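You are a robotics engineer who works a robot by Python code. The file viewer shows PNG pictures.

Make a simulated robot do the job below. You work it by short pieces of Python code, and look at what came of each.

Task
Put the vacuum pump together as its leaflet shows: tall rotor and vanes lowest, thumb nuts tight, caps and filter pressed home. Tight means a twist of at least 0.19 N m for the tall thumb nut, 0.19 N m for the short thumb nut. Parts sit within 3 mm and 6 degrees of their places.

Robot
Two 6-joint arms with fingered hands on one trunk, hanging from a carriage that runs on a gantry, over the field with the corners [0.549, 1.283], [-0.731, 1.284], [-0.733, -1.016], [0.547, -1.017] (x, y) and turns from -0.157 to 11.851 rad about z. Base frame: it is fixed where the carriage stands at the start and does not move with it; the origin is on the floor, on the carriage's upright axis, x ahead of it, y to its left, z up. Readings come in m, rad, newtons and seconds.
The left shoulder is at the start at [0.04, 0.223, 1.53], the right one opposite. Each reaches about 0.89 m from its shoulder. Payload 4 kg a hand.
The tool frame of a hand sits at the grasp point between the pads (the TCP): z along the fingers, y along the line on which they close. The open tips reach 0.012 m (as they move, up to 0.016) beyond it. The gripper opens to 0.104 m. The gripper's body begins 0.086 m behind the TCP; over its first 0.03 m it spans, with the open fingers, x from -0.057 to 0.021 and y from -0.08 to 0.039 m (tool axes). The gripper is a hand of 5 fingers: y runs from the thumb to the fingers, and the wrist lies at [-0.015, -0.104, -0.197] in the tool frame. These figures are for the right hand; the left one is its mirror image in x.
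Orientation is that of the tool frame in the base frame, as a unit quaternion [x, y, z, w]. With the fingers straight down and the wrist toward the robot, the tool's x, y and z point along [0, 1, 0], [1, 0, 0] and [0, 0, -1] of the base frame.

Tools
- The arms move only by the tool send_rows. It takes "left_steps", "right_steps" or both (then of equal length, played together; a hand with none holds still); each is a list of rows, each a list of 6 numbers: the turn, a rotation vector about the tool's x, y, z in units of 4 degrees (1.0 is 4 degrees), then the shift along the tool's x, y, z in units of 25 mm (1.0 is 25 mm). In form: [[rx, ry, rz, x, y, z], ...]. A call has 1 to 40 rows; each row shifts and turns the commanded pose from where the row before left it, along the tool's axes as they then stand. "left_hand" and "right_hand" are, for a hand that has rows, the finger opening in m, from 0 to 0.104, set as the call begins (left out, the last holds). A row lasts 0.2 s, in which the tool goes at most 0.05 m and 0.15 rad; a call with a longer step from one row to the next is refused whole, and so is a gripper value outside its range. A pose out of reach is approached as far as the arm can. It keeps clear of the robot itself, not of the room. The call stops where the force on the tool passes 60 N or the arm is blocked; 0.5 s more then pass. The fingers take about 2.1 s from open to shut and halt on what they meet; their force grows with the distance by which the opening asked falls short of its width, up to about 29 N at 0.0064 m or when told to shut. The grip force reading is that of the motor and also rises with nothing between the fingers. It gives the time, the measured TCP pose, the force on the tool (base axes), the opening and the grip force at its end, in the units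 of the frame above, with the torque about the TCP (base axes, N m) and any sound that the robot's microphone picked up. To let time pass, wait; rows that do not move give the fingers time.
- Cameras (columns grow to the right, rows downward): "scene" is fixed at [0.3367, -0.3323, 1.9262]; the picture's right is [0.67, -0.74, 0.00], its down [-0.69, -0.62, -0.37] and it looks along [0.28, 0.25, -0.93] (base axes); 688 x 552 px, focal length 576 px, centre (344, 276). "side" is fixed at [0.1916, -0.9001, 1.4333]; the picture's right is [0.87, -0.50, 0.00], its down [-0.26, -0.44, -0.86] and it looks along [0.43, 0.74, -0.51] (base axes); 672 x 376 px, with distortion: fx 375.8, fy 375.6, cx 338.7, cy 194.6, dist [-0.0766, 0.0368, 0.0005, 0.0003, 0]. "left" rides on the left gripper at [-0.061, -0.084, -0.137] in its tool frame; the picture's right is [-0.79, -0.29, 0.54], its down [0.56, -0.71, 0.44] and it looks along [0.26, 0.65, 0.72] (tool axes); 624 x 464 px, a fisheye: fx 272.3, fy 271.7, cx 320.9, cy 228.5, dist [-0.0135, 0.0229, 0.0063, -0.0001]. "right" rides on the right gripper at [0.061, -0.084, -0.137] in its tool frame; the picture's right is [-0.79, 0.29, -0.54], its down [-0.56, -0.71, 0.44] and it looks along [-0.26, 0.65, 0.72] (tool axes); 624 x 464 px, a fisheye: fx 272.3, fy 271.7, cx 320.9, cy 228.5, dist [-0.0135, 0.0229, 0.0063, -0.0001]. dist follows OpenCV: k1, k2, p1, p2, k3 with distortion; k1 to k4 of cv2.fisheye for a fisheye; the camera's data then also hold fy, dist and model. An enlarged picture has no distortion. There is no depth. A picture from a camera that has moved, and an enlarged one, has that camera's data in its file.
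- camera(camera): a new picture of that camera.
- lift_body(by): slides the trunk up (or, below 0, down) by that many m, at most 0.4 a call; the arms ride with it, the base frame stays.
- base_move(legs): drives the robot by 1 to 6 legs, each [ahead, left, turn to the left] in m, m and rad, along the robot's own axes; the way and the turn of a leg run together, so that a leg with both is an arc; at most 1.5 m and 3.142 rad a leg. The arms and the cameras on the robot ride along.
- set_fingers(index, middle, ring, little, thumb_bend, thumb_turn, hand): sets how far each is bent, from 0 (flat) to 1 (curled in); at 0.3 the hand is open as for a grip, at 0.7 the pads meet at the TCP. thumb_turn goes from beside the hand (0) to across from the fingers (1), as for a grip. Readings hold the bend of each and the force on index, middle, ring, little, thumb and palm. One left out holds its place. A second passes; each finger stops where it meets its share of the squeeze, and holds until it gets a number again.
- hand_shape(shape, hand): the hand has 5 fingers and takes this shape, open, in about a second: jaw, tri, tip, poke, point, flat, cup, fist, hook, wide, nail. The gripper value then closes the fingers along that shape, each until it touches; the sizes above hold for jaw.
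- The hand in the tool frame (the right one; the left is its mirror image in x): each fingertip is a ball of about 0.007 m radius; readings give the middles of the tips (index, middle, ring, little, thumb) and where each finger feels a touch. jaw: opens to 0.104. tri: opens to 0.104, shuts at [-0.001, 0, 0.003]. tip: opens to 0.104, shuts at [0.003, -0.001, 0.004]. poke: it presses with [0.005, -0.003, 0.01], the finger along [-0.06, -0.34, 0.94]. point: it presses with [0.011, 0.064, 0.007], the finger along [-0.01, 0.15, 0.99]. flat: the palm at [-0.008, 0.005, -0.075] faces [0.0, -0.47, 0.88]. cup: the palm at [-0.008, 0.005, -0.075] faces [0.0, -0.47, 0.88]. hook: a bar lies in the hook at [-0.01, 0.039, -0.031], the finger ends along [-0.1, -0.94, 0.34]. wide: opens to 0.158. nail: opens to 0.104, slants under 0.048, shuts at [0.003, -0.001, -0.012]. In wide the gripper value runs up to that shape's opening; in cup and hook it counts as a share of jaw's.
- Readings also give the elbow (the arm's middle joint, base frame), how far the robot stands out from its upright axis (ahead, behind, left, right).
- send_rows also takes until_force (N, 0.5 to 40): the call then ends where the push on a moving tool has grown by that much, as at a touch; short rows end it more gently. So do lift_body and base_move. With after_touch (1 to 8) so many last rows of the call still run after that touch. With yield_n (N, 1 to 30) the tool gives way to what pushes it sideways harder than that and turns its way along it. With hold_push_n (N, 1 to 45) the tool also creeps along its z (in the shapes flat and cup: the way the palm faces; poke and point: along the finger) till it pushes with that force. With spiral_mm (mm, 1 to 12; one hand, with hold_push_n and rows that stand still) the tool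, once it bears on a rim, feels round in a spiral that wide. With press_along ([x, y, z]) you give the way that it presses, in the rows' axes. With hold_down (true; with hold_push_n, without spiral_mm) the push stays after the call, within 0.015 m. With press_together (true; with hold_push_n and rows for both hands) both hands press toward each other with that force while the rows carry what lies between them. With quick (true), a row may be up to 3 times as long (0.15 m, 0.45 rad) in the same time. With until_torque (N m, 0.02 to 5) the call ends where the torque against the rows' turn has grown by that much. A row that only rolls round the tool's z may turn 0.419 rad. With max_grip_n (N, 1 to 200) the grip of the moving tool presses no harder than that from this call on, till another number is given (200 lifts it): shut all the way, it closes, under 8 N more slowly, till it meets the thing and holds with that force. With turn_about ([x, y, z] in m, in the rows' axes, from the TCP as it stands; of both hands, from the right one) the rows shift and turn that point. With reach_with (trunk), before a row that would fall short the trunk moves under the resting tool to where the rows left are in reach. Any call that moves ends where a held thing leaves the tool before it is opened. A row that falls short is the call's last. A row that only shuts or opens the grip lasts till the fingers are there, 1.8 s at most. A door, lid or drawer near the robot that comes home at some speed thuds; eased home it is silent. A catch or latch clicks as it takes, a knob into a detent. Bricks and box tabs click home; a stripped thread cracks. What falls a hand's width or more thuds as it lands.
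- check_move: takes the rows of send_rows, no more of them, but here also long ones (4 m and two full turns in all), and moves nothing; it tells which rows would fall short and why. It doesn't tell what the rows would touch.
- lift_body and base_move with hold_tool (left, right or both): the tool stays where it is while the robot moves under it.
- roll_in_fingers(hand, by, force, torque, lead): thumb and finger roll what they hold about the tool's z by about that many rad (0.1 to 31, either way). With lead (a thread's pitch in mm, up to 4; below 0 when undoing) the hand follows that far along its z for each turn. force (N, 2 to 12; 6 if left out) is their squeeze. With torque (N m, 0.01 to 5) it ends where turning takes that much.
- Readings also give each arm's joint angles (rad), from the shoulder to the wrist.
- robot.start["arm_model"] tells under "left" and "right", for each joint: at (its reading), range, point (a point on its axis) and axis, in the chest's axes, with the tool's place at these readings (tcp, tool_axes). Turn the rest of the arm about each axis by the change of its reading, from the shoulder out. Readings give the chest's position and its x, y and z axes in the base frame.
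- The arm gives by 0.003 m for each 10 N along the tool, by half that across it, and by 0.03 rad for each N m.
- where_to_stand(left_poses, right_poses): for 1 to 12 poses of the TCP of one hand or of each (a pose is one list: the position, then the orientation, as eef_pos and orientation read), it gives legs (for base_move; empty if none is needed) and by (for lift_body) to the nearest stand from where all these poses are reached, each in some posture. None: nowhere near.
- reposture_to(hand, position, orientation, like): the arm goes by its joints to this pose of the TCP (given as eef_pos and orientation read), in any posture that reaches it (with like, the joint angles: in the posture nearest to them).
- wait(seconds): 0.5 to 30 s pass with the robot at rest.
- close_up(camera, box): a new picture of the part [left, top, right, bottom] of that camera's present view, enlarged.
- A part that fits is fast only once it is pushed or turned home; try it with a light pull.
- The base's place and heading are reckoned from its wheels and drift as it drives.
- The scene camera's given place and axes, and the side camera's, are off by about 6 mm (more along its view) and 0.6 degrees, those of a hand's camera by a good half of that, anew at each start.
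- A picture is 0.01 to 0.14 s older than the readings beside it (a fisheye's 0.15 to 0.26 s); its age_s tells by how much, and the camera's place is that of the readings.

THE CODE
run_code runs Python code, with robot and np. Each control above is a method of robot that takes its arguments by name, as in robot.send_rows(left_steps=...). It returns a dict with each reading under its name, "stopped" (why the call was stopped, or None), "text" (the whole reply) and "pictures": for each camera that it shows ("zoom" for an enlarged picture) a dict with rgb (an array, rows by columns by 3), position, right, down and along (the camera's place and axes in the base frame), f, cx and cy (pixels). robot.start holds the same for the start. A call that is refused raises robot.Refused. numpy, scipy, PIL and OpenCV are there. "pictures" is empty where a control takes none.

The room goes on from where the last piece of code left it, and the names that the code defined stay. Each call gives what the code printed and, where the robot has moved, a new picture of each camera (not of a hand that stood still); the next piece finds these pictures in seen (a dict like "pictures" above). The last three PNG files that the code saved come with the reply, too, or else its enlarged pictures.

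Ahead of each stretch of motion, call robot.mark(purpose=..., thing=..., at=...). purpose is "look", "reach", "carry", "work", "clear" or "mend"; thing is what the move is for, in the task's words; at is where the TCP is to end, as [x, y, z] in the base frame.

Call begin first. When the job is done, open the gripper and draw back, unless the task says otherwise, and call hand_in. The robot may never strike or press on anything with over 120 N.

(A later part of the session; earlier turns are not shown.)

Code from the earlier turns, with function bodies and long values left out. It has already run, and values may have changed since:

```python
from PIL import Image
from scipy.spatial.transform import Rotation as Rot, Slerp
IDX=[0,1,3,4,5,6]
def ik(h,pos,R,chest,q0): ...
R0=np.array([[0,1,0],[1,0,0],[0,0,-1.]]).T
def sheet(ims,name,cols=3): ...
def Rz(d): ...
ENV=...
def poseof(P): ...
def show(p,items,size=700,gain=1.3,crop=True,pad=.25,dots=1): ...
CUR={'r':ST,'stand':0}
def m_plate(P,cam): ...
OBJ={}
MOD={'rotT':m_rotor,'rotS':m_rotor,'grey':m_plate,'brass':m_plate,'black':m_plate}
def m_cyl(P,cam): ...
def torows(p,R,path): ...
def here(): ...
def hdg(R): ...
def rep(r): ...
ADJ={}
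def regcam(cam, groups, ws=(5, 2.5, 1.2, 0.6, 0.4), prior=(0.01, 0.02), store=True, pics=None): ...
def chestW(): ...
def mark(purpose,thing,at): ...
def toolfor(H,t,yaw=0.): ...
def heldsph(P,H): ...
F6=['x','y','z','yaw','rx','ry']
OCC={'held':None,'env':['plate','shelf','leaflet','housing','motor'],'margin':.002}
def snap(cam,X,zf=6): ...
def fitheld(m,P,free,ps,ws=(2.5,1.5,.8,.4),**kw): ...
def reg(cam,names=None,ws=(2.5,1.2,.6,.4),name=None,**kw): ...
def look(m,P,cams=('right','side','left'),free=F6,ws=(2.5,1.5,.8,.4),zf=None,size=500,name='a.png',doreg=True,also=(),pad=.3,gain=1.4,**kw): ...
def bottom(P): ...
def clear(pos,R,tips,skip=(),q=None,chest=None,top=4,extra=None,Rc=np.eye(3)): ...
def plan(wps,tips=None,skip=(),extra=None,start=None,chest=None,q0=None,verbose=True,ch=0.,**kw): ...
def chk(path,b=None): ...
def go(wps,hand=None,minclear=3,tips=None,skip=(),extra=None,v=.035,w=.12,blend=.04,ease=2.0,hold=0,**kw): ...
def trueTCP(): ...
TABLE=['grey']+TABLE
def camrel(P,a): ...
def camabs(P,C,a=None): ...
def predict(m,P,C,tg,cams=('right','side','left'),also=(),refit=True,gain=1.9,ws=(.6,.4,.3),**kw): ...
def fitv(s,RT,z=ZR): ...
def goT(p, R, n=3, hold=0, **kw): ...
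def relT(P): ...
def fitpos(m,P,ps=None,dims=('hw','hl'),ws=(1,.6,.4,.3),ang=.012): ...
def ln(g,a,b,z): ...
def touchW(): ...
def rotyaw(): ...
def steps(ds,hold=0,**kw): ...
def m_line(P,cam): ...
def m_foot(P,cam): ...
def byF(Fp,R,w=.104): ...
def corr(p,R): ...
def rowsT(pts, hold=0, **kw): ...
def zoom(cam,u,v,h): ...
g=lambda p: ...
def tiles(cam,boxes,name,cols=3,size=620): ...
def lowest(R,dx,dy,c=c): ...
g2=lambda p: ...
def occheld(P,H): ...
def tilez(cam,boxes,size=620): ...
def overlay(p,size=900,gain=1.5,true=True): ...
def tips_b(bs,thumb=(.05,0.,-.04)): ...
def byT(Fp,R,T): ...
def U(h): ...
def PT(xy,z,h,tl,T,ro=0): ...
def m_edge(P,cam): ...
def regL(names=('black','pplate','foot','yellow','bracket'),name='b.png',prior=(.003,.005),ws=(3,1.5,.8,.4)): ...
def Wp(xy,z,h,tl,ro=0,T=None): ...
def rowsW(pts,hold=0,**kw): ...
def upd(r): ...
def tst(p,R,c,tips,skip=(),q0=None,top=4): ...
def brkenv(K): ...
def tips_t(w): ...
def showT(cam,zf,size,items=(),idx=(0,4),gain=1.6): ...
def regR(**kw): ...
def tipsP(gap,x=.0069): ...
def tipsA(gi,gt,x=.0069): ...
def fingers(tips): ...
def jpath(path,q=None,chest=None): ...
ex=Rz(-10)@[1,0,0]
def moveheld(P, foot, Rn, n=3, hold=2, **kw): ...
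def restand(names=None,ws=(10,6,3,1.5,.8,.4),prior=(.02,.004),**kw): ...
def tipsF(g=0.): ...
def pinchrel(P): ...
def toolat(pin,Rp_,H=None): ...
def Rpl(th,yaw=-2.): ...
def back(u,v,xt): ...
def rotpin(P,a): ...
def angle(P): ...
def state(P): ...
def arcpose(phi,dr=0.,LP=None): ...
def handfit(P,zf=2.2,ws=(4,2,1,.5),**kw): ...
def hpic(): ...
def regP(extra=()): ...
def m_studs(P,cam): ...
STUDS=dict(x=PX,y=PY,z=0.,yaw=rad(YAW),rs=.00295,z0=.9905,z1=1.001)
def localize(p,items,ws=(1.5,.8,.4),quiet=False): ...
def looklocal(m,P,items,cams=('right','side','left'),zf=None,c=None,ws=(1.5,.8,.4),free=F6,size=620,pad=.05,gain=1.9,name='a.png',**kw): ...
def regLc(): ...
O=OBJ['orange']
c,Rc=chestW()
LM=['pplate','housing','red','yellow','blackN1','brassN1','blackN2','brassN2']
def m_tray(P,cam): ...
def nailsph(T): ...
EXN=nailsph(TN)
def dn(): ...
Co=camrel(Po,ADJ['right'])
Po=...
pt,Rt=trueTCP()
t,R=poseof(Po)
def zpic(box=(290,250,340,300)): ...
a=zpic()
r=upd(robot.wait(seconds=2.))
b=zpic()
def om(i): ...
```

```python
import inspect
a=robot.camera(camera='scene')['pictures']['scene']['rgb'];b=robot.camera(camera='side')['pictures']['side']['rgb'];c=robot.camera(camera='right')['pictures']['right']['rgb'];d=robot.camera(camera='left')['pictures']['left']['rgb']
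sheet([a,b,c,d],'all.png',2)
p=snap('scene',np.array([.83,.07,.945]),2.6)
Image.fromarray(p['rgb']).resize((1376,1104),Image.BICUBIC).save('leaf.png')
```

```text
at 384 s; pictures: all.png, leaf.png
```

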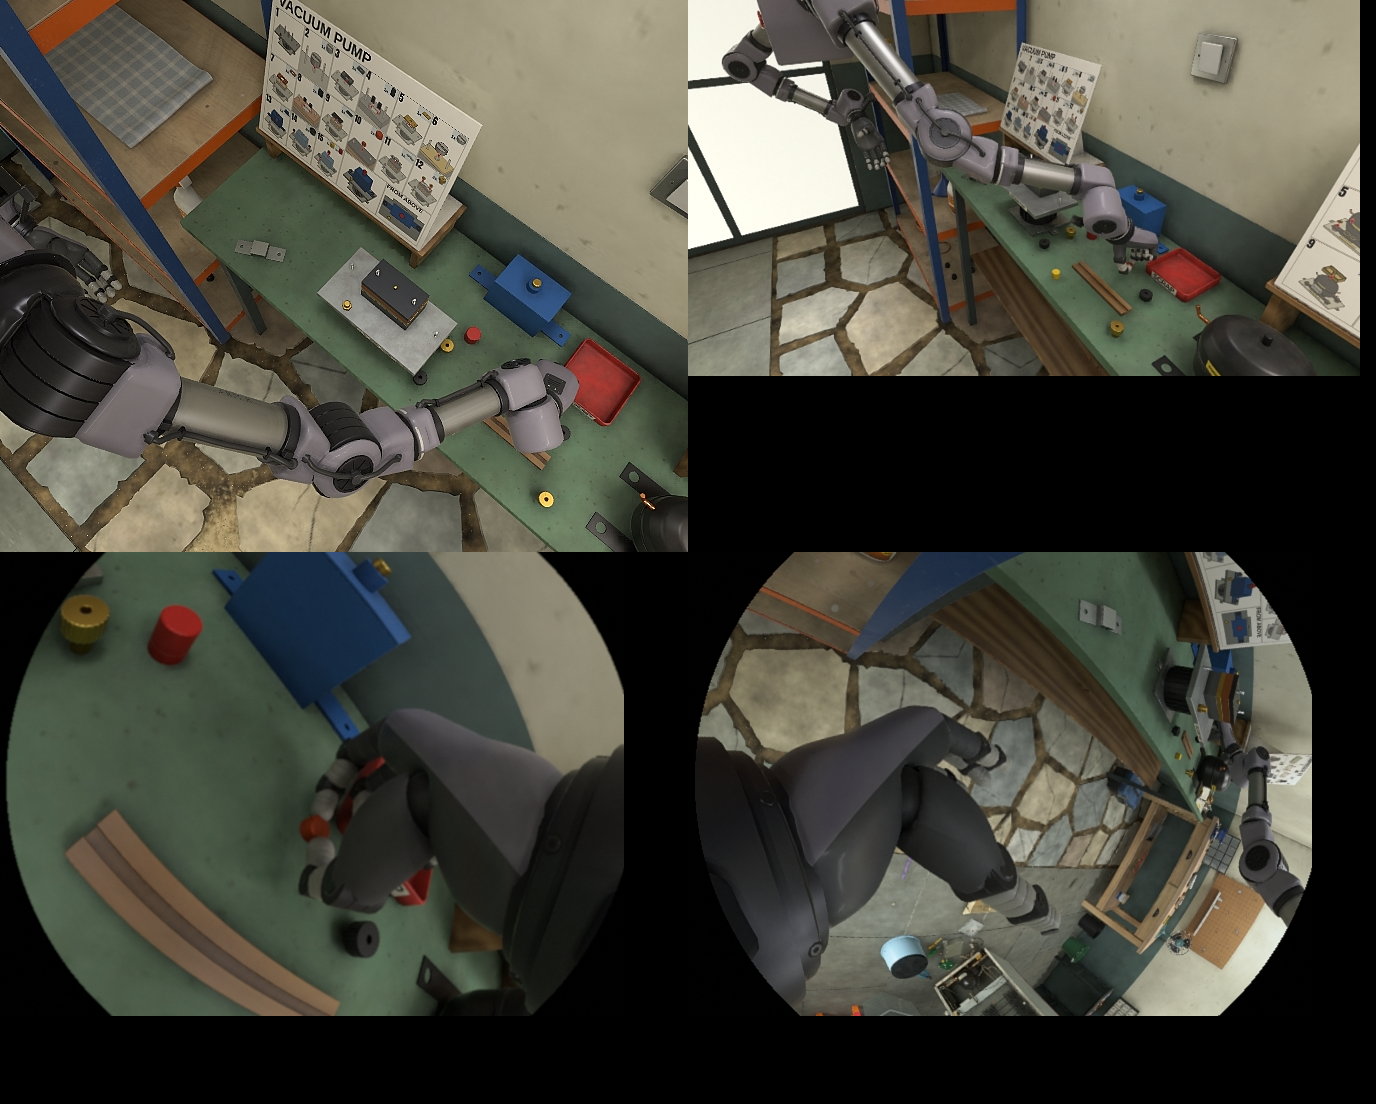

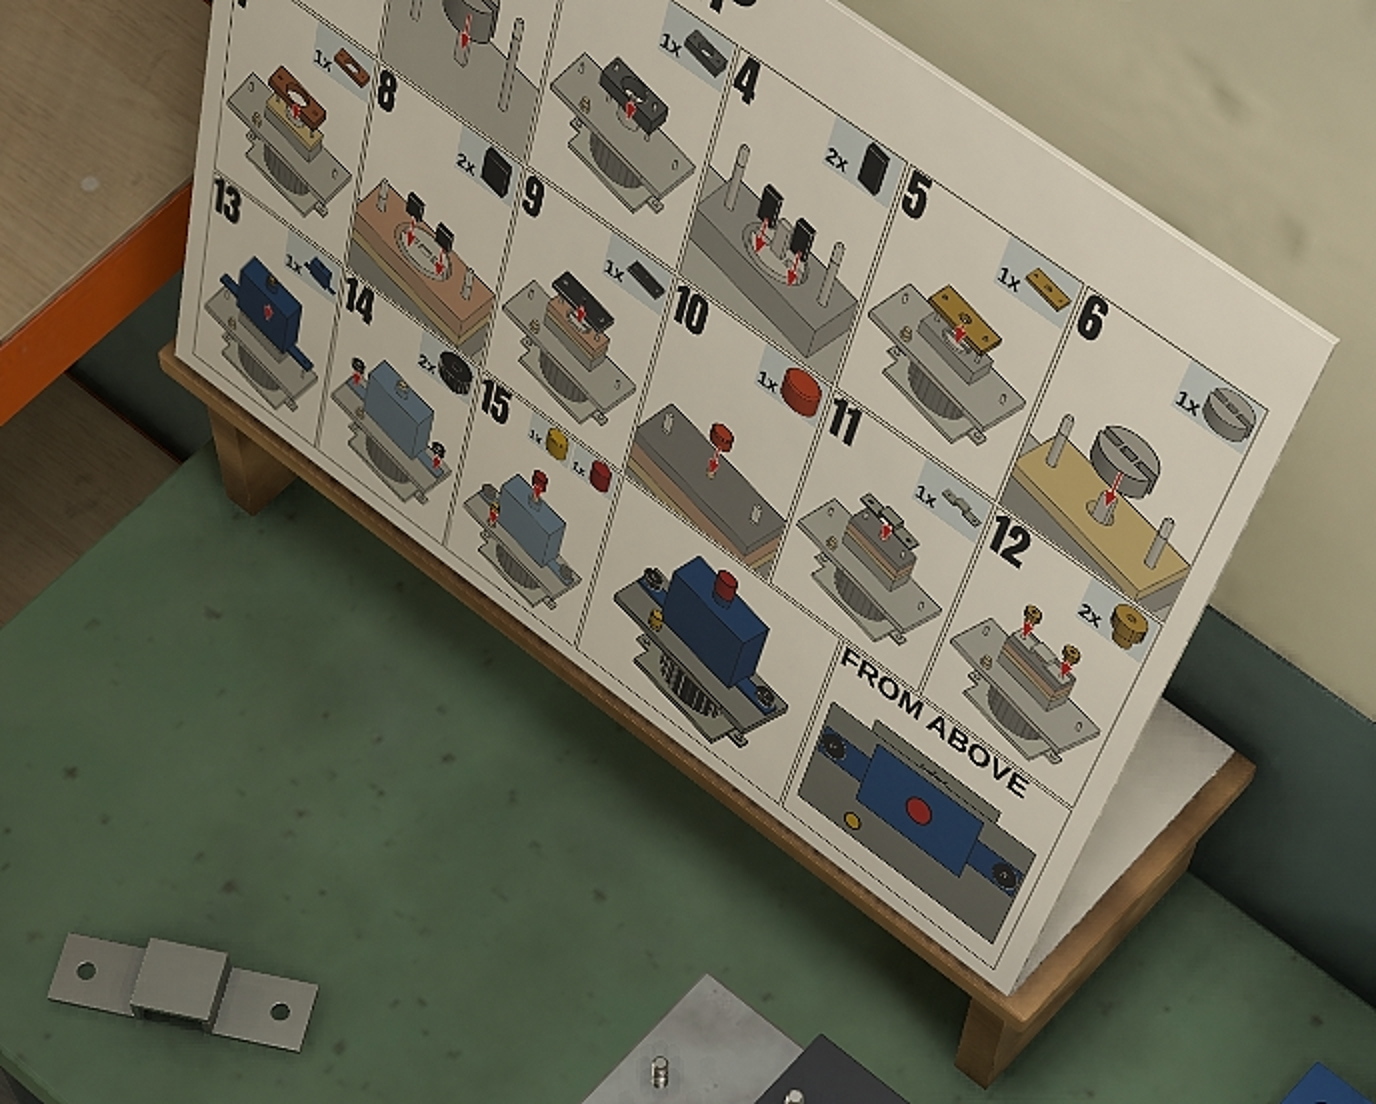

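```python
Ho=relT(Po);print(Ho[0]*1000,np.degrees(Rot.from_matrix(R0@Ho[1]).as_rotvec()))
tips=np.array(CUR['r']['right_fingertips']);c,Rc=chestW()
ex=np.vstack([EXN]) if 'EXN' in globals() else None
print(ex.shape, nailsph(tips).shape)
ex=nailsph(tips)
for yaw in (-30,-15,0,15,30):
    p,R=toolfor(Ho,[0.6589,-0.1626,1.0001+Po['h']],yaw)
    q,e=ik('right',Rc.T@(p-c)+c,Rc.T@R,c,np.array(CUR['r']['right_joint angles']))
    print(yaw,np.round(hdg(R),1),p,np.round(q[IDX],2),round(e,4),clear(p,R,tips,(),q,c,5,ex,Rc))
```

```text
Traceback (most recent call last):
  File "code277", line 1, in <module>
    Ho=relT(Po);print(Ho[0]*1000,np.degrees(Rot.from_matrix(R0@Ho[1]).as_rotvec()))
  File "code70", line 5, in relT
    t,R=poseof(P);p,Rt=trueTCP();return Rt.T@(t-p),Rt.T@R
                       ~~~~~~~^^
  File "code56", line 11, in trueTCP
    a=ADJ['right'];raw=rawcam('right');raw.pop('adj');q0=fix0(raw);D=a['pose'][1]@orth(frame(q0)).T;p,R=here();return a['pose'][0]+D@(p-q0['position']),D@R
                                       ~~~~~~~^^^^^^^
KeyError: 'adj'
at 384 s; pictures: none, as the robot has not moved
```

```python
Co=camrel(Po,ADJ['right'])
reg('right',LM)
Po=camabs(Po,Co);print(Po)
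Ho=relT(Po);print(Ho[0]*1000,np.degrees(Rot.from_matrix(R0@Ho[1]).as_rotvec()))
tips=np.array(CUR['r']['right_fingertips']);c,Rc=chestW()
ex=nailsph(tips)
for yaw in (-30,-15,0,15,30):
    p,R=toolfor(Ho,[0.6589,-0.1626,1.0001+Po['h']],yaw)
    q,e=ik('right',Rc.T@(p-c)+c,Rc.T@R,c,np.array(CUR['r']['right_joint angles']))
    print(yaw,np.round(hdg(R),1),p,np.round(q[IDX],2),round(e,4),clear(p,R,tips,(),q,c,5,ex,Rc))
ps=[snap(k,poseof(Po)[0]-[0,0,.004],z) for k,z in(('right',7),('side',8))]
sheet([show(p,[(m_cyl,Po)],600,pad=.9,gain=1.6,dots=.5) for p in ps],'a.png')
```

```text
['housing', 'red', 'brassN1', 'blackN2']
right reg [-2.12 -0.25  0.01] [-0.05  0.34 -0.21] [(430, 0.92), (82, 0.79), (43, 0.02), (147, 0.85)]
{'x': 0.7216326633019517, 'y': -0.45724775926269234, 'z': 0.8624382051073748, 'yaw': -0.0030830706007673463, 'r': 0.007946655489923696, 'h': 0.009154325764976825, 'rx': 0.01577154660000257, 'ry': 0.031734302084413454}
[  3.4675  -2.3338 -12.6218] [ 12.4004   4.381  -12.0263]
-30 [-17.6   3.  -12.8] [ 0.6598 -0.1694  0.9979] [-0.07 -0.08  2.04 -0.44 -1.32  0.17] 0.0 [(2.3, 'stack', 'held'), (3.4, 'stub', 'i'), (15.0, 'studR', 'r'), (28.6, 'studL', 't'), (63.6, 'plate', 'held')]
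-15 [ -2.6   3.  -12.8] [ 0.6616 -0.1689  0.9979] [-0.11  0.03  2.1  -0.19 -1.3  -0.02] 0.0 [(2.4, 'stack', 'held'), (3.5, 'stub', 'i'), (15.0, 'studR', 'r'), (28.7, 'studL', 'i'), (63.6, 'plate', 'held')]
0 [ 12.4   3.  -12.8] [ 0.6631 -0.168   0.9979] [-0.15  0.18  2.15  0.08 -1.27 -0.19] 0.0 [(2.2, 'stack', 'held'), (3.5, 'stub', 't'), (15.7, 'studR', 'r'), (25.2, 'studL', 'i'), (63.6, 'plate', 'held')]
15 [ 27.4   3.  -12.8] [ 0.6644 -0.1667  0.9979] [-0.17  0.34  2.16  0.37 -1.23 -0.34] 0.0 [(2.1, 'stack', 'held'), (3.4, 'stub', 't'), (18.7, 'studR', 'r'), (19.8, 'studL', 'i'), (63.6, 'plate', 'held')]
30 [ 42.4   3.  -12.8] [ 0.6652 -0.1652  0.9979] [-0.16  0.49  2.14  0.66 -1.2  -0.54] 0.0 [(2.1, 'stack', 'held'), (3.4, 'stub', 't'), (12.1, 'studL', 'i'), (16.1, 'studR', 'held'), (63.6, 'plate', 'held')]
at 384 s; pictures: a.png
```

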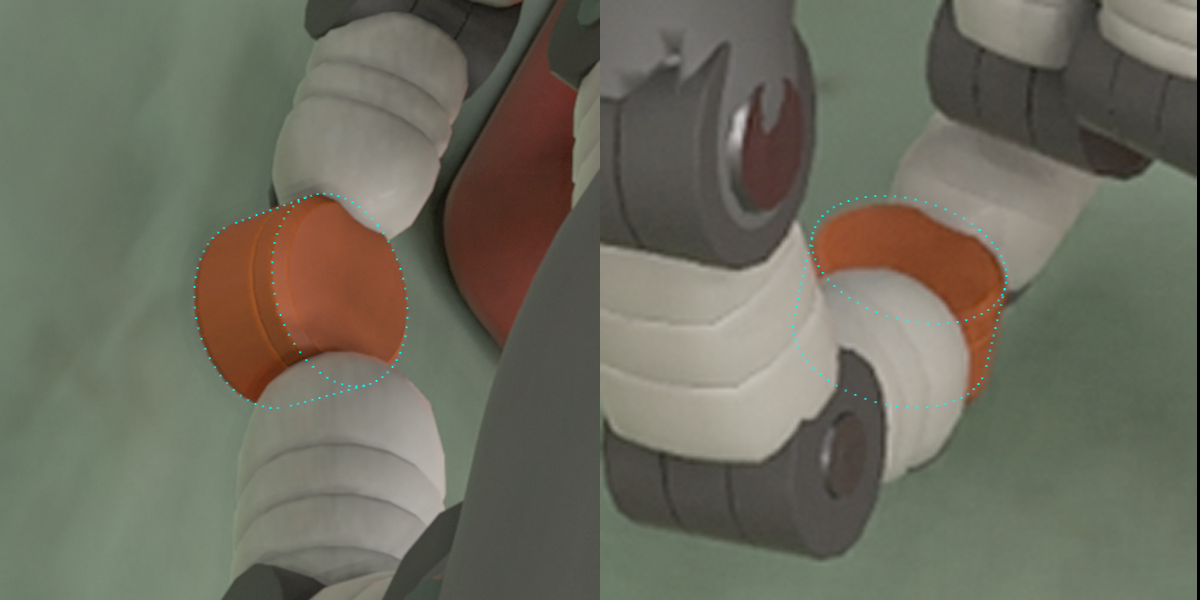

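```python
Ho=relT(Po);STUB=np.array([0.6589,-0.1626,1.0065])
p1,R1=toolfor(Ho,STUB+[0,0,.008+Po['h']],0)
p0,R0n=here()
ex=np.vstack([nailsph(tips),heldsph(Po,Ho)])
wps=[(p0+[-.004,.006,.06],R0n),(np.array([.69,-.36,1.025]),R1),(p1+[0,-.045,.036],R1),(p1+[0,0,.022],R1),(p1,R1)]
path=plan(wps,extra=ex,v=.03,blend=.05);print(chk(path))
if plan.worst>4:
    mark('carry','orange filter',p1)
    go(wps,extra=ex,v=.03,blend=.05,hold=2)
```

```text
17 rows ikerr 0.0000 margins [0.9  0.59 0.28 1.85 0.62 2.11] |j6|>0.70 qend [-0.13  0.19  2.18  0.09 -1.32 -0.18] 
   [(8.0, 'stub', 'held', 0.98), (14.7, 'stack', 'held', 0.98), (22.4, 'tray', 'm', 0.0), (22.8, 'table', 'held', 0.0), (26.0, 'studL', 'i', 0.98), (27.8, 'studR', 't', 0.98)]
every row is in reach
17 rows ikerr 0.0000 margins [0.9  0.59 0.28 1.85 0.62 2.11] |j6|>0.70 qend [-0.13  0.19  2.18  0.09 -1.32 -0.18] 
   [(8.0, 'stub', 'held', 0.98), (14.7, 'stack', 'held', 0.98), (22.4, 'tray', 'm', 0.0), (22.8, 'table', 'held', 0.0), (26.0, 'studL', 'i', 0.98), (27.8, 'studR', 't', 0.98)]
t 388.5 stop:None W [ 0.6627 -0.1683  1.011 ] [ 12.17   3.05 -12.9 ] F [-0.8, -0.2, -0.4] M [0.0, 0.07, -0.01] w 0.0102 ff [2.6, 0.0, 0.0, 0.0, 2.6, 0.0]
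  > right joints allow a turn about the tool's z of: [0.873, -1.396]
  > stops so far: 2
  miss mm [-0.42 -0.26 -1.25] deg [-0.11 -0.06 -0.26]
at 389 s; pictures: scene, right, side
```

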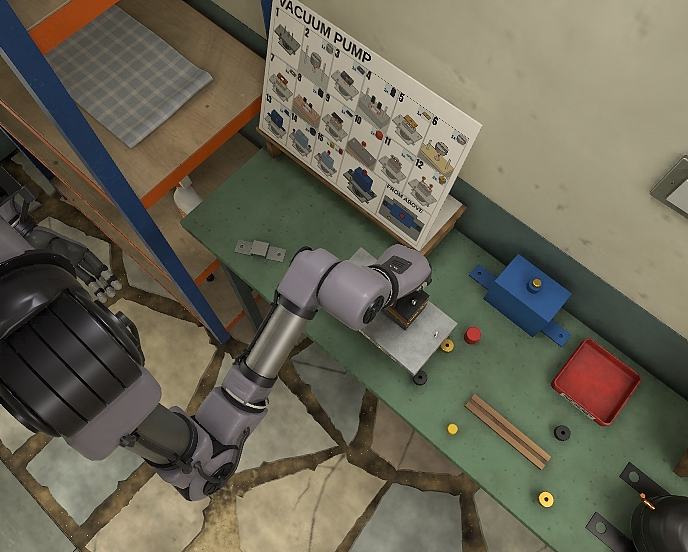

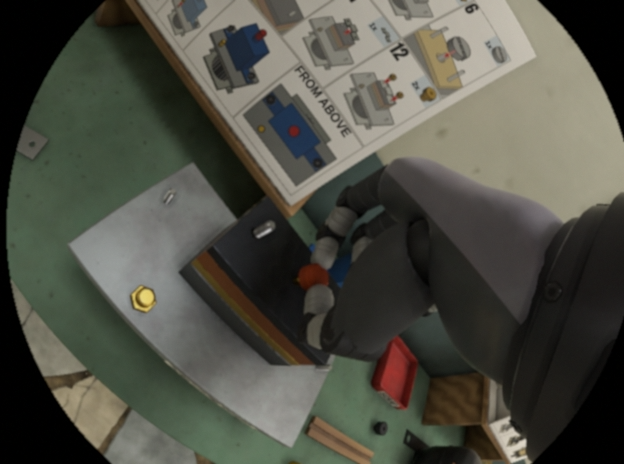

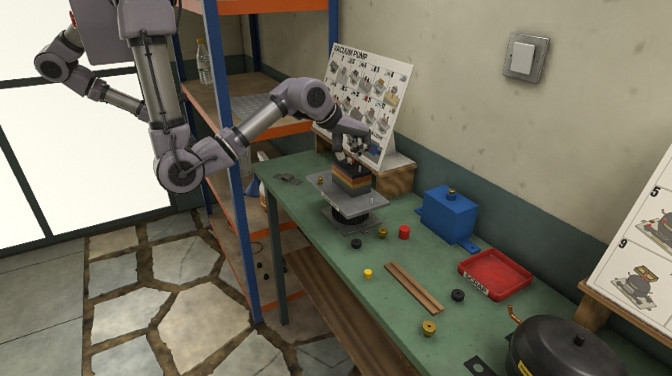

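```python
OCC['held']=None
regP();Po=camabs(Po,Co);print(bottom(Po))
ST_=dict(x=.6589,y=-.1626,z=1.0065,yaw=0.,r=.003,h=.0064,rx=0,ry=0,parts='tv')
ps=[snap(k,np.array([.6589,-.1626,1.011]),z) for k,z in(('right',5),('side',9),('left',14))]
sheet([show(p,[(m_cyl,Po),(m_cyl,ST_)],620,pad=.6,gain=1.9,dots=.5) for p in ps],'a.png')
sheet([Image.fromarray((255*(p['rgb']/255.)**(1/1.9)).astype(np.uint8)) for p in ps],'b.png')
```

```text
['pplate', 'blackN2']
right reg [ 0.75  0.11 -0.31] [ 0.04  0.31 -0.23] [(110, 0.75), (158, 0.8)]
[ 0.6596 -0.1626  1.0129]
at 389 s; pictures: a.png
```

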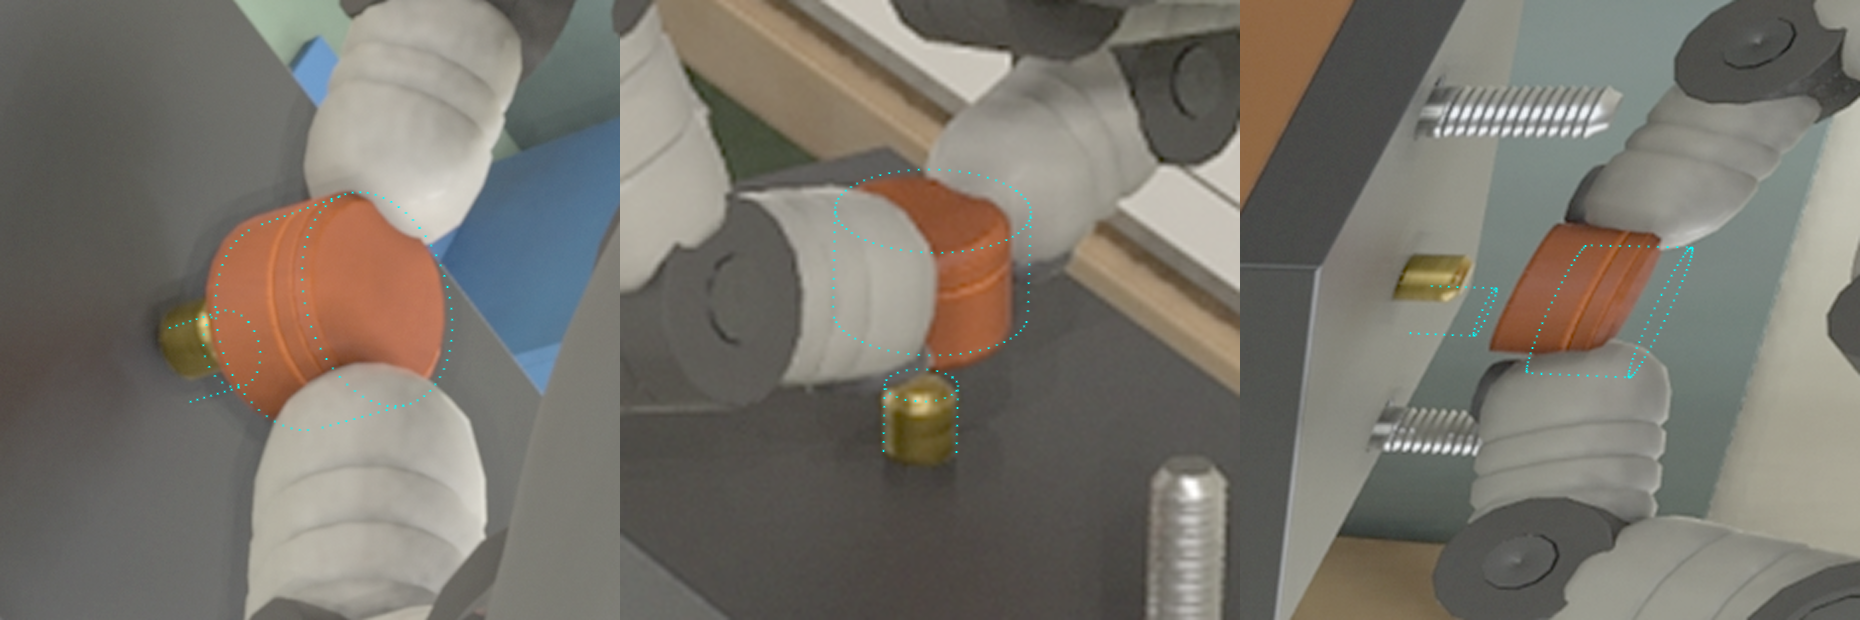

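```python
OCC['held']=None
regLc() if False else None
BK=OBJ['black'];ST2=dict(STUDS,z0=1.002,z1=1.0145)
# wide pictures for a full 6-dof registration of the hand camera on the stack
G=[(m_plate,BK,2.0),(MOD['pplate'],OBJ['pplate'],1.3),(m_studs,ST2,2.5),(m_plate,dict(OBJ['brass'],parts='vb'),2.0)]
pics=regcam('right',G,ws=(3,2,1.2,.6,.4))
Po=camabs(Po,Co);print(bottom(Po))
ims=[show(p,[g[:2]],460,pad=.1,gain=1.9,dots=.5) for p,g in zip(pics,G)]
p=snap('right',np.array([.6589,-.1626,1.011]),5);ims.append(show(p,[(m_cyl,Po),(m_cyl,ST_)],460,pad=.6,gain=1.9,dots=.5))
sheet(ims,'a.png',3)
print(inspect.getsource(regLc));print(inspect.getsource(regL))
```

```text
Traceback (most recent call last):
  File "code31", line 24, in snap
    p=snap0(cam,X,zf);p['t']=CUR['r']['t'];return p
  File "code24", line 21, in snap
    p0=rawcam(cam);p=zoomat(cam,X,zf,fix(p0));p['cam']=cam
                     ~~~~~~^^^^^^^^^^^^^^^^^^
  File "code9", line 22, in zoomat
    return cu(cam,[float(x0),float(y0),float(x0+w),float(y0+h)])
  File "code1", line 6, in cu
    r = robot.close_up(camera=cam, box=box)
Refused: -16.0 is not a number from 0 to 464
at 389 s; pictures: 1983_zoom.png
```

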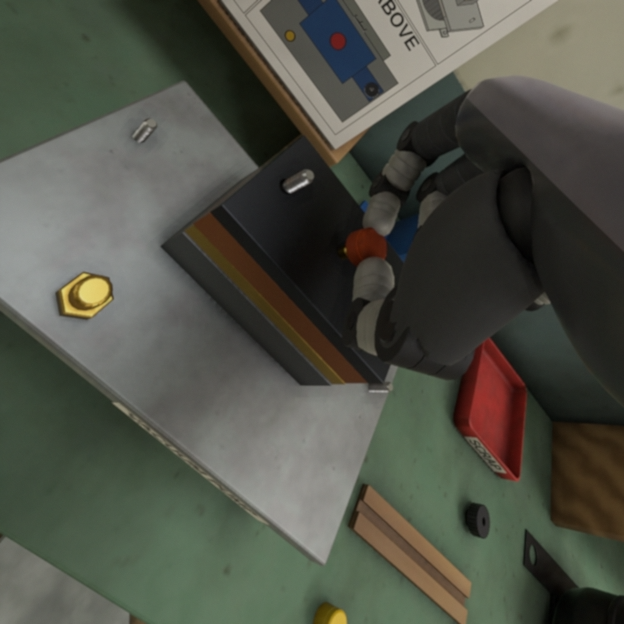

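```python
G=[(m_plate,BK,2.2),(MOD['pplate'],OBJ['pplate'],1.5),(m_studs,ST2,2.2),(m_plate,dict(OBJ['brass'],parts='vb'),2.2)]
pics=regcam('right',G,ws=(3,2,1.2,.6,.4))
Po=camabs(Po,Co);print(bottom(Po))
ims=[show(p,[g[:2]],600,pad=.05,gain=1.9,dots=.5) for p,g in zip(pics,G)]
p=snap('right',np.array([.6589,-.1626,1.011]),5);ims.append(show(p,[(m_cyl,Po),(m_cyl,ST_)],600,pad=.6,gain=1.9,dots=.5))
sheet(ims,'a.png',3)
```

```text
right reg [-1.61 -1.4   0.09] [0.32 0.05 0.02] [(235, 0.55), (167, 0.74), (28, 0.54), (104, 0.53)]
[ 0.6579 -0.1633  1.0125]
at 389 s; pictures: a.png
```

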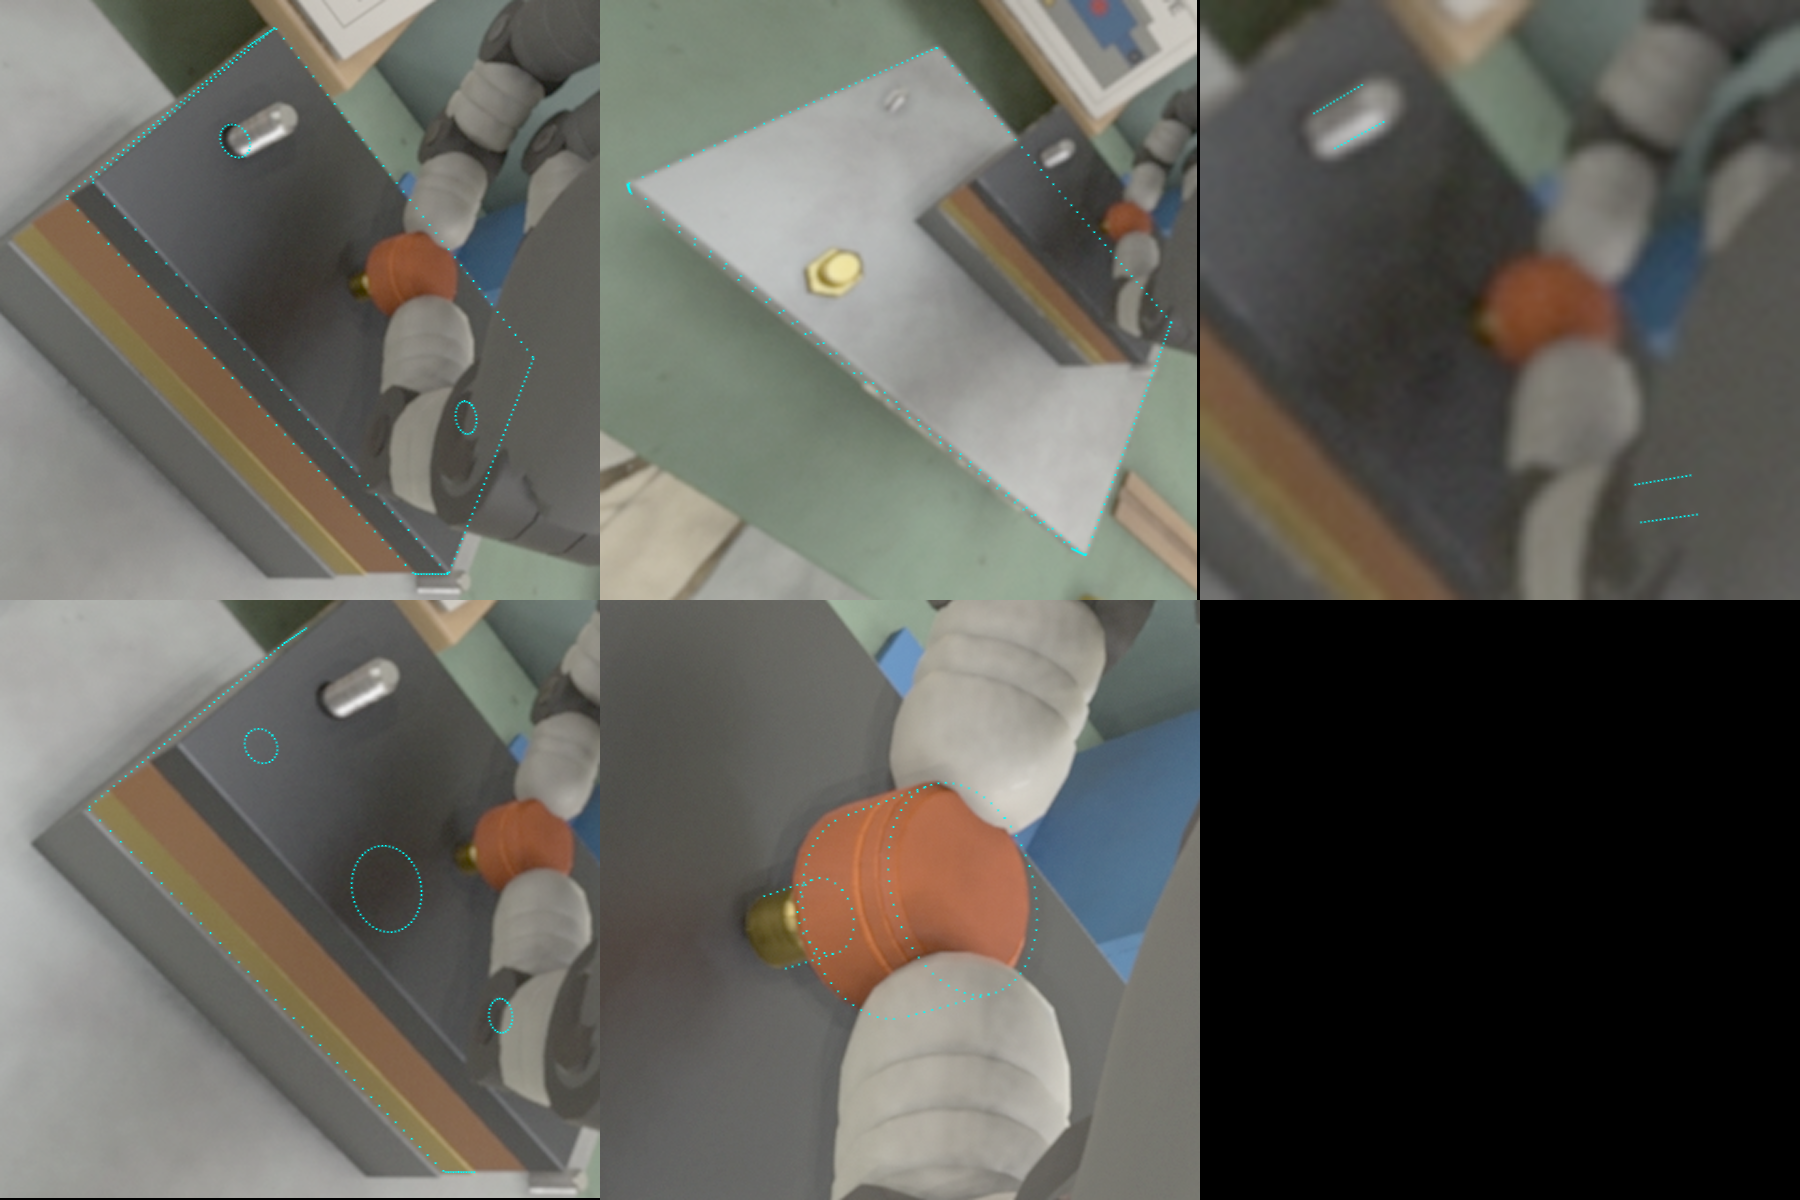

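```python
ADJ.pop('left',None)
pl=regcam('left',[(m_plate,BK,8),(MOD['pplate'],OBJ['pplate'],5),(m_studs,ST2,9),(MOD['foot'],OBJ['foot'],6),(MOD['bracket'],OBJ['bracket'],6)],ws=(8,4,2,1,.5))
def lookstub(P,items,c,zf=None,ws=(1.2,.7,.4),lws=(1.5,.8,.4),cams=('right','side','left'),free=F6,pad=.5,gain=1.9,name='a.png',**kw):
    zf={'right':5,'side':8,'left':14,'scene':8,**(zf or {})}
    ps=[localize(snap(k,c,zf[k]),items,ws=lws) for k in cams];P=fitheld(m_cyl,P,free,ps,ws,**kw);lookstub.ps=ps
    sheet([show(p,[(m_cyl,P)]+list(items),620,pad=pad,gain=gain,dots=.5) for p in ps],name);return P
ST_=dict(x=.6589,y=-.1626,z=1.0058,yaw=0.,r=.003,h=.0057,rx=0,ry=0,parts='vb')
OCC['held']=np.array([[*(poseof(Po)[0]-[0,0,.0045]),.009]])
Po=lookstub(Po,[(m_cyl,ST_)],np.array([.6589,-.1626,1.011]));print(bottom(Po))
```

```text
left reg [-1.82 -2.74  2.41] [-0.01 -0.01 -0.05] [(318, 0.74), (225, 0.64), (0, 0), (153, 0.99), (418, 0.85)]
right local shift mm [-0.18 -0.31] 19 0.84
side local shift mm [-0.82  0.17] 24 0.96
left local shift mm [-0.72 -0.11] 24 0.88
{'x': 657.78, 'y': -162.92, 'z': 1020.75, 'yaw': 0.26, 'rx': 1.52, 'ry': -1.22} [('right', 57, 0.91), ('side', 55, 0.53), ('left', 66, 0.71)]
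[ 0.658  -0.1627  1.0116]
at 389 s; pictures: a.png
```

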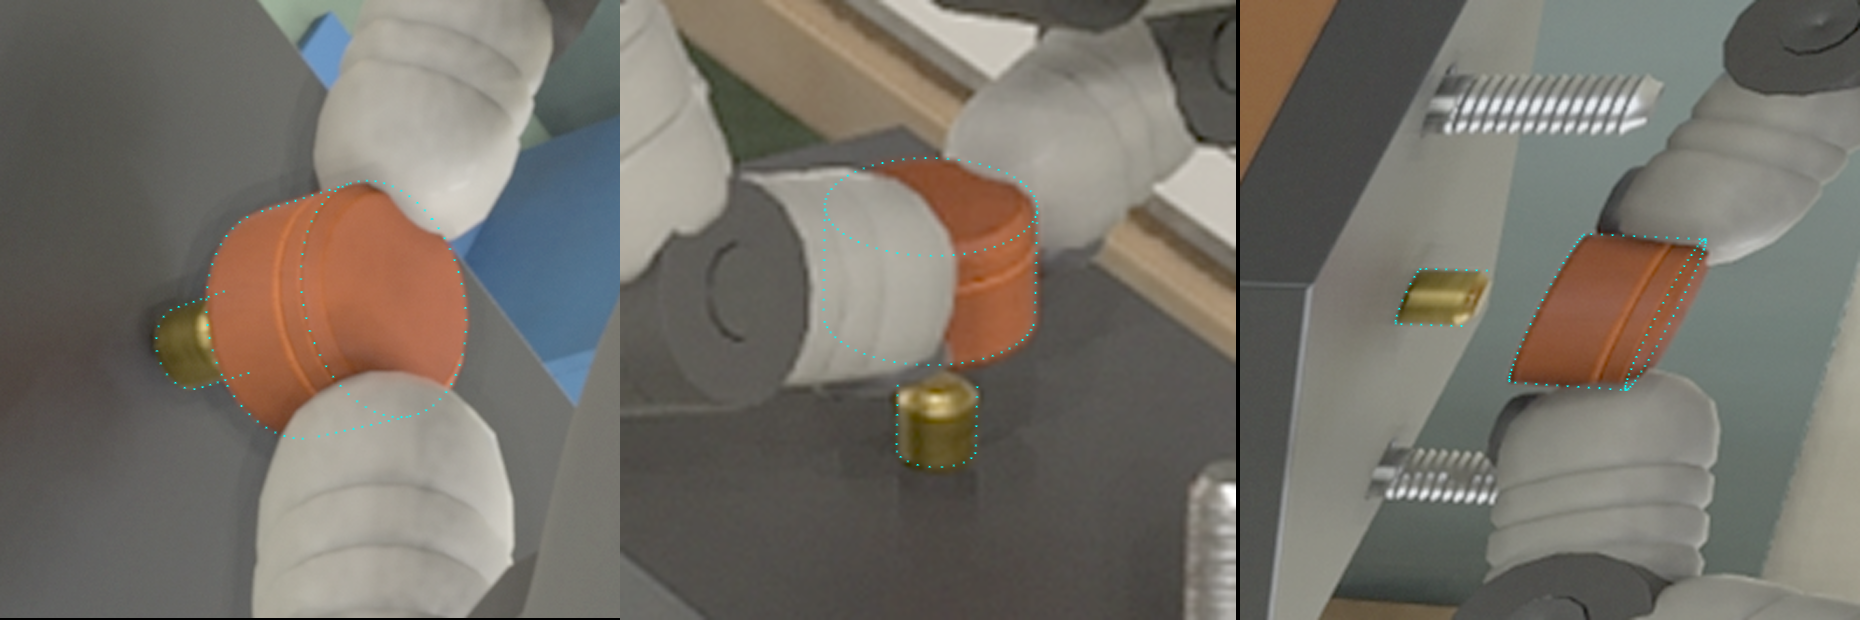

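```python
t,R=poseof(Po);Rn=Rz(np.degrees(Po['yaw']));D=Rn@R.T;p0,R0n=here();b=bottom(Po)
R1=D@R0n;tgt=np.array([.6589,-.1626,1.0080]);p1=tgt+D@(p0-b)
sl=Slerp([0,1],Rot.from_matrix([R0n,R1]))
pts=[(p0+(p1-p0)*np.array([.7,.7,.4]),sl(.7).as_matrix()),(p1+[0,0,.0005],R1)]+[(p1-[0,0,z],R1) for z in (.0005,.0015,.0025,.0037,.005,.0063,.0075)]
mark('work','orange filter',p1-[0,0,.0079])
r=upd(robot.send_rows(right_steps=torows(p0,R0n,pts),until_force=4));rep(r);print((here()[0]-p0)*1000,(p1-p0)*1000)
ps=[snap(k,np.array([.6589,-.1626,1.006]),z) for k,z in(('right',5),('side',9),('left',14))]
sheet([Image.fromarray((255*(p['rgb']/255.)**(1/1.9)).astype(np.uint8)).resize((620,620)) for p in ps],'a.png')
```

```text
t 390.6 stop:None W [ 0.6655 -0.1672  1.0007] [ 12.01   1.41 -13.95] F [-0.1, 0.0, 0.7] M [0.02, 0.01, 0.0] w 0.0103 ff [2.5, 0.1, 0.0, 0.0, 2.8, 0.0]
  > right joints allow a turn about the tool's z of: [0.873, -1.396]
  > stops so far: 2
[  2.7988   1.103  -10.3   ] [ 0.9081  0.0658 -3.5531]
at 391 s; pictures: scene, right, side, a.png
```

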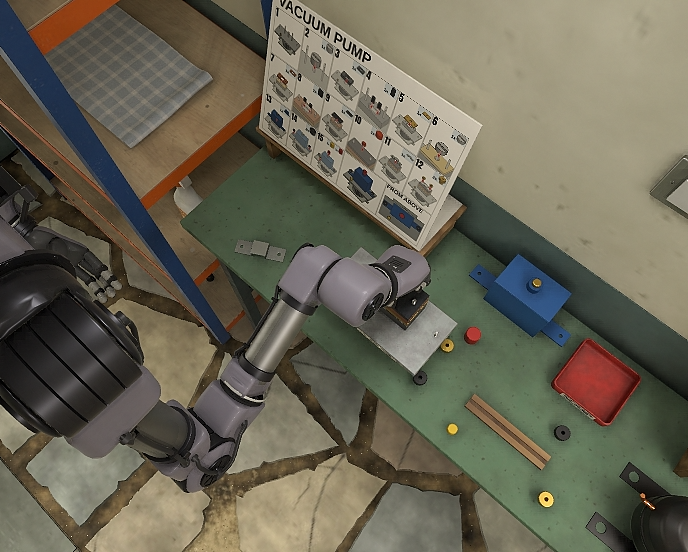

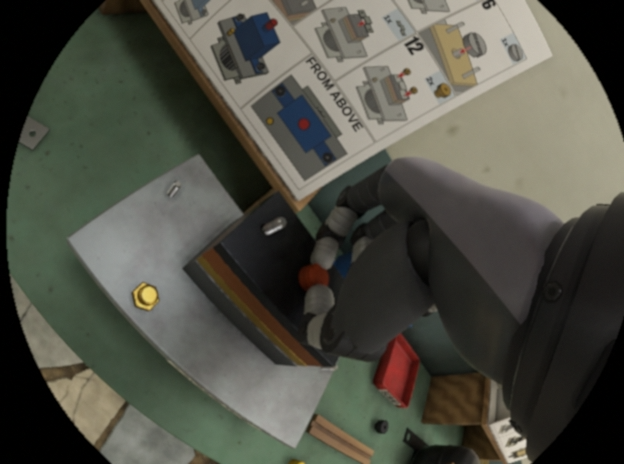

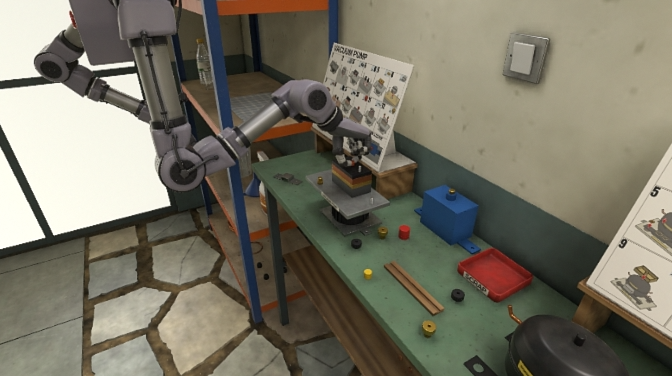

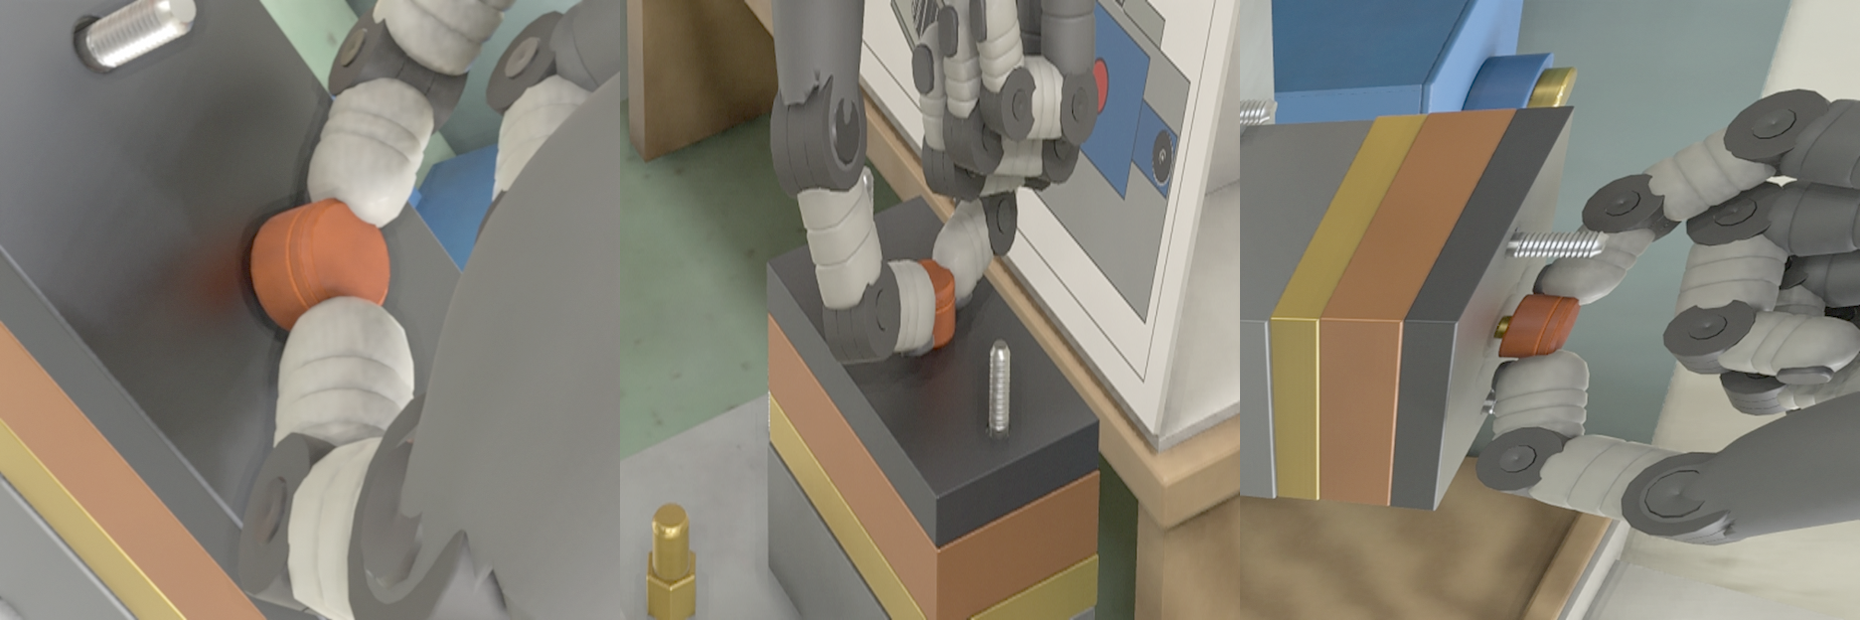

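```python
OCC['held']=None
Pg=dict(Po,x=.6589,y=-.1626,z=1.0115,rx=0,ry=0)
def lookf(Pg,items=None,name='a.png',cams=('side','left'),zf=None,c=None,**kw):
    items=items or [(m_plate,dict(BK,rh=1e-4)),(m_studs,ST2)]
    zf={'right':3,'side':7,'left':12,'scene':8,**(zf or {})};c=poseof(Pg)[0]-[0,0,.008] if c is None else c
    ps=[localize(snap(k,c,zf[k]),items,ws=(2.5,1.5,.8,.4)) for k in cams];P=fitheld(m_cyl,Pg,F6,ps,(1.5,.8,.4),**kw)
    sheet([show(p,[(m_cyl,P)],620,pad=.9,gain=1.9,dots=.5) for p in ps],name);print('foot',bottom(P));return P
Pg=lookf(Pg,cams=('right','side','left'))
```

```text
right local shift mm [-1.91  0.04] 217 0.5
side local shift mm [-0.16  0.02] 269 0.88
left local shift mm [ 0.21 -0.35] 292 0.73
{'x': 659.26, 'y': -161.95, 'z': 1011.37, 'yaw': -1.09, 'rx': 1.59, 'ry': 3.26} [('right', 46, 0.54), ('side', 52, 0.69), ('left', 66, 0.53)]
foot [ 0.6587 -0.1617  1.0022]
at 391 s; pictures: a.png
```

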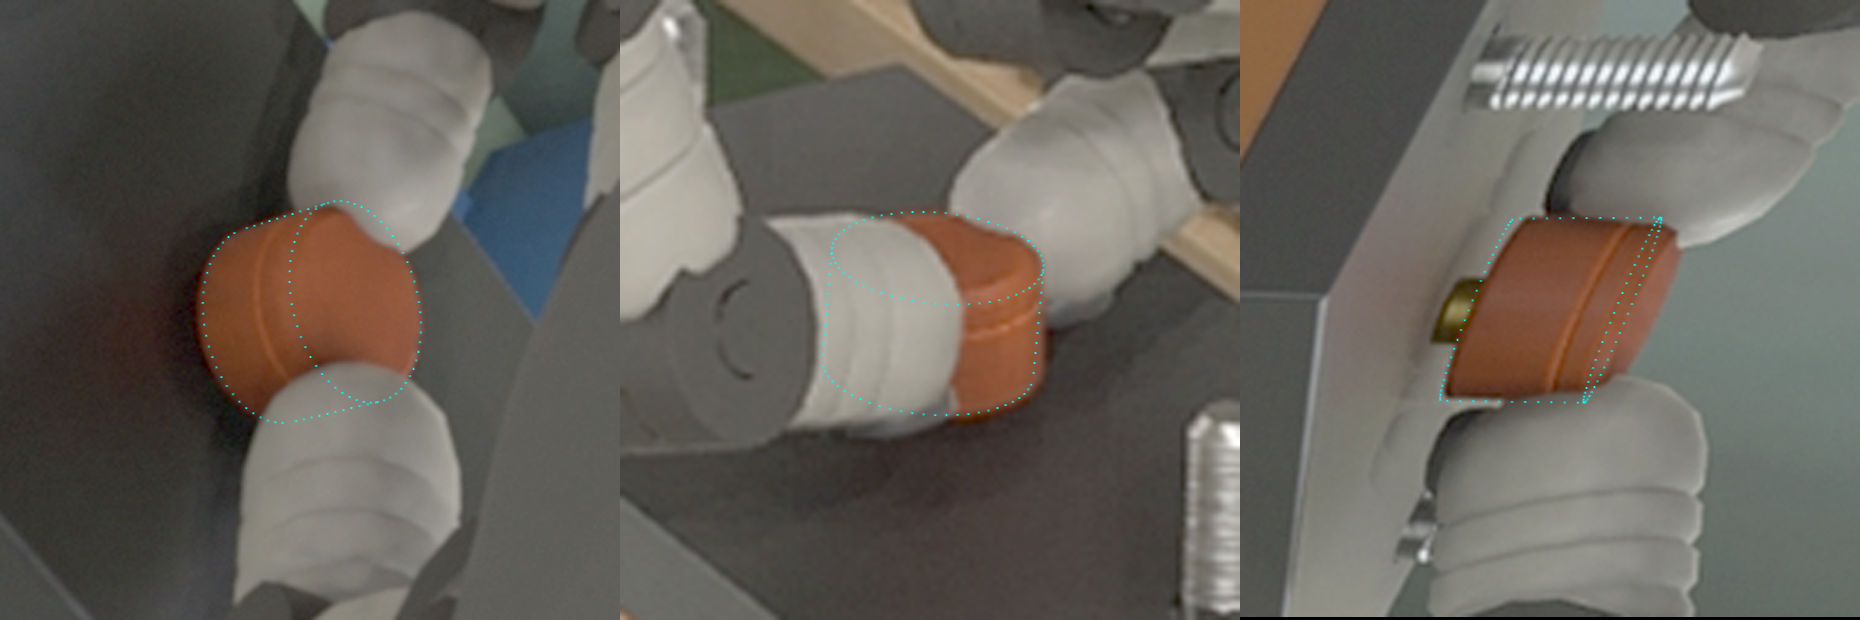

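```python
r=steps([[0,0,-z] for z in (.8,1.6,2.4,3.2,4.0)],hold=2,until_force=7)
ps=[snap(k,np.array([.6589,-.1626,1.006]),z) for k,z in(('right',6),('side',14),('left',24))]
sheet([Image.fromarray((255*(p['rgb']/255.)**(1/1.9)).astype(np.uint8)).resize((620,620)) for p in ps],'a.png')
```

```text
t 392.2 stop:None W [ 0.666  -0.1686  0.9986] [ 12.1    1.38 -14.12] F [-0.1, -2.3, 4.3] M [0.01, -0.01, 0.03] w 0.0103 ff [4.2, 0.0, 0.0, 0.0, 5.1, 0.0]
  > right joints allow a turn about the tool's z of: [0.873, -1.396]
  > stops so far: 2
  tip [ 0.672  -0.1576  1.0098] [array([ 0.6699, -0.1578,  1.0075]), None, None, None, array([ 0.6534, -0.1657,  1.0097])]
at 392 s; pictures: scene, side, a.png
```

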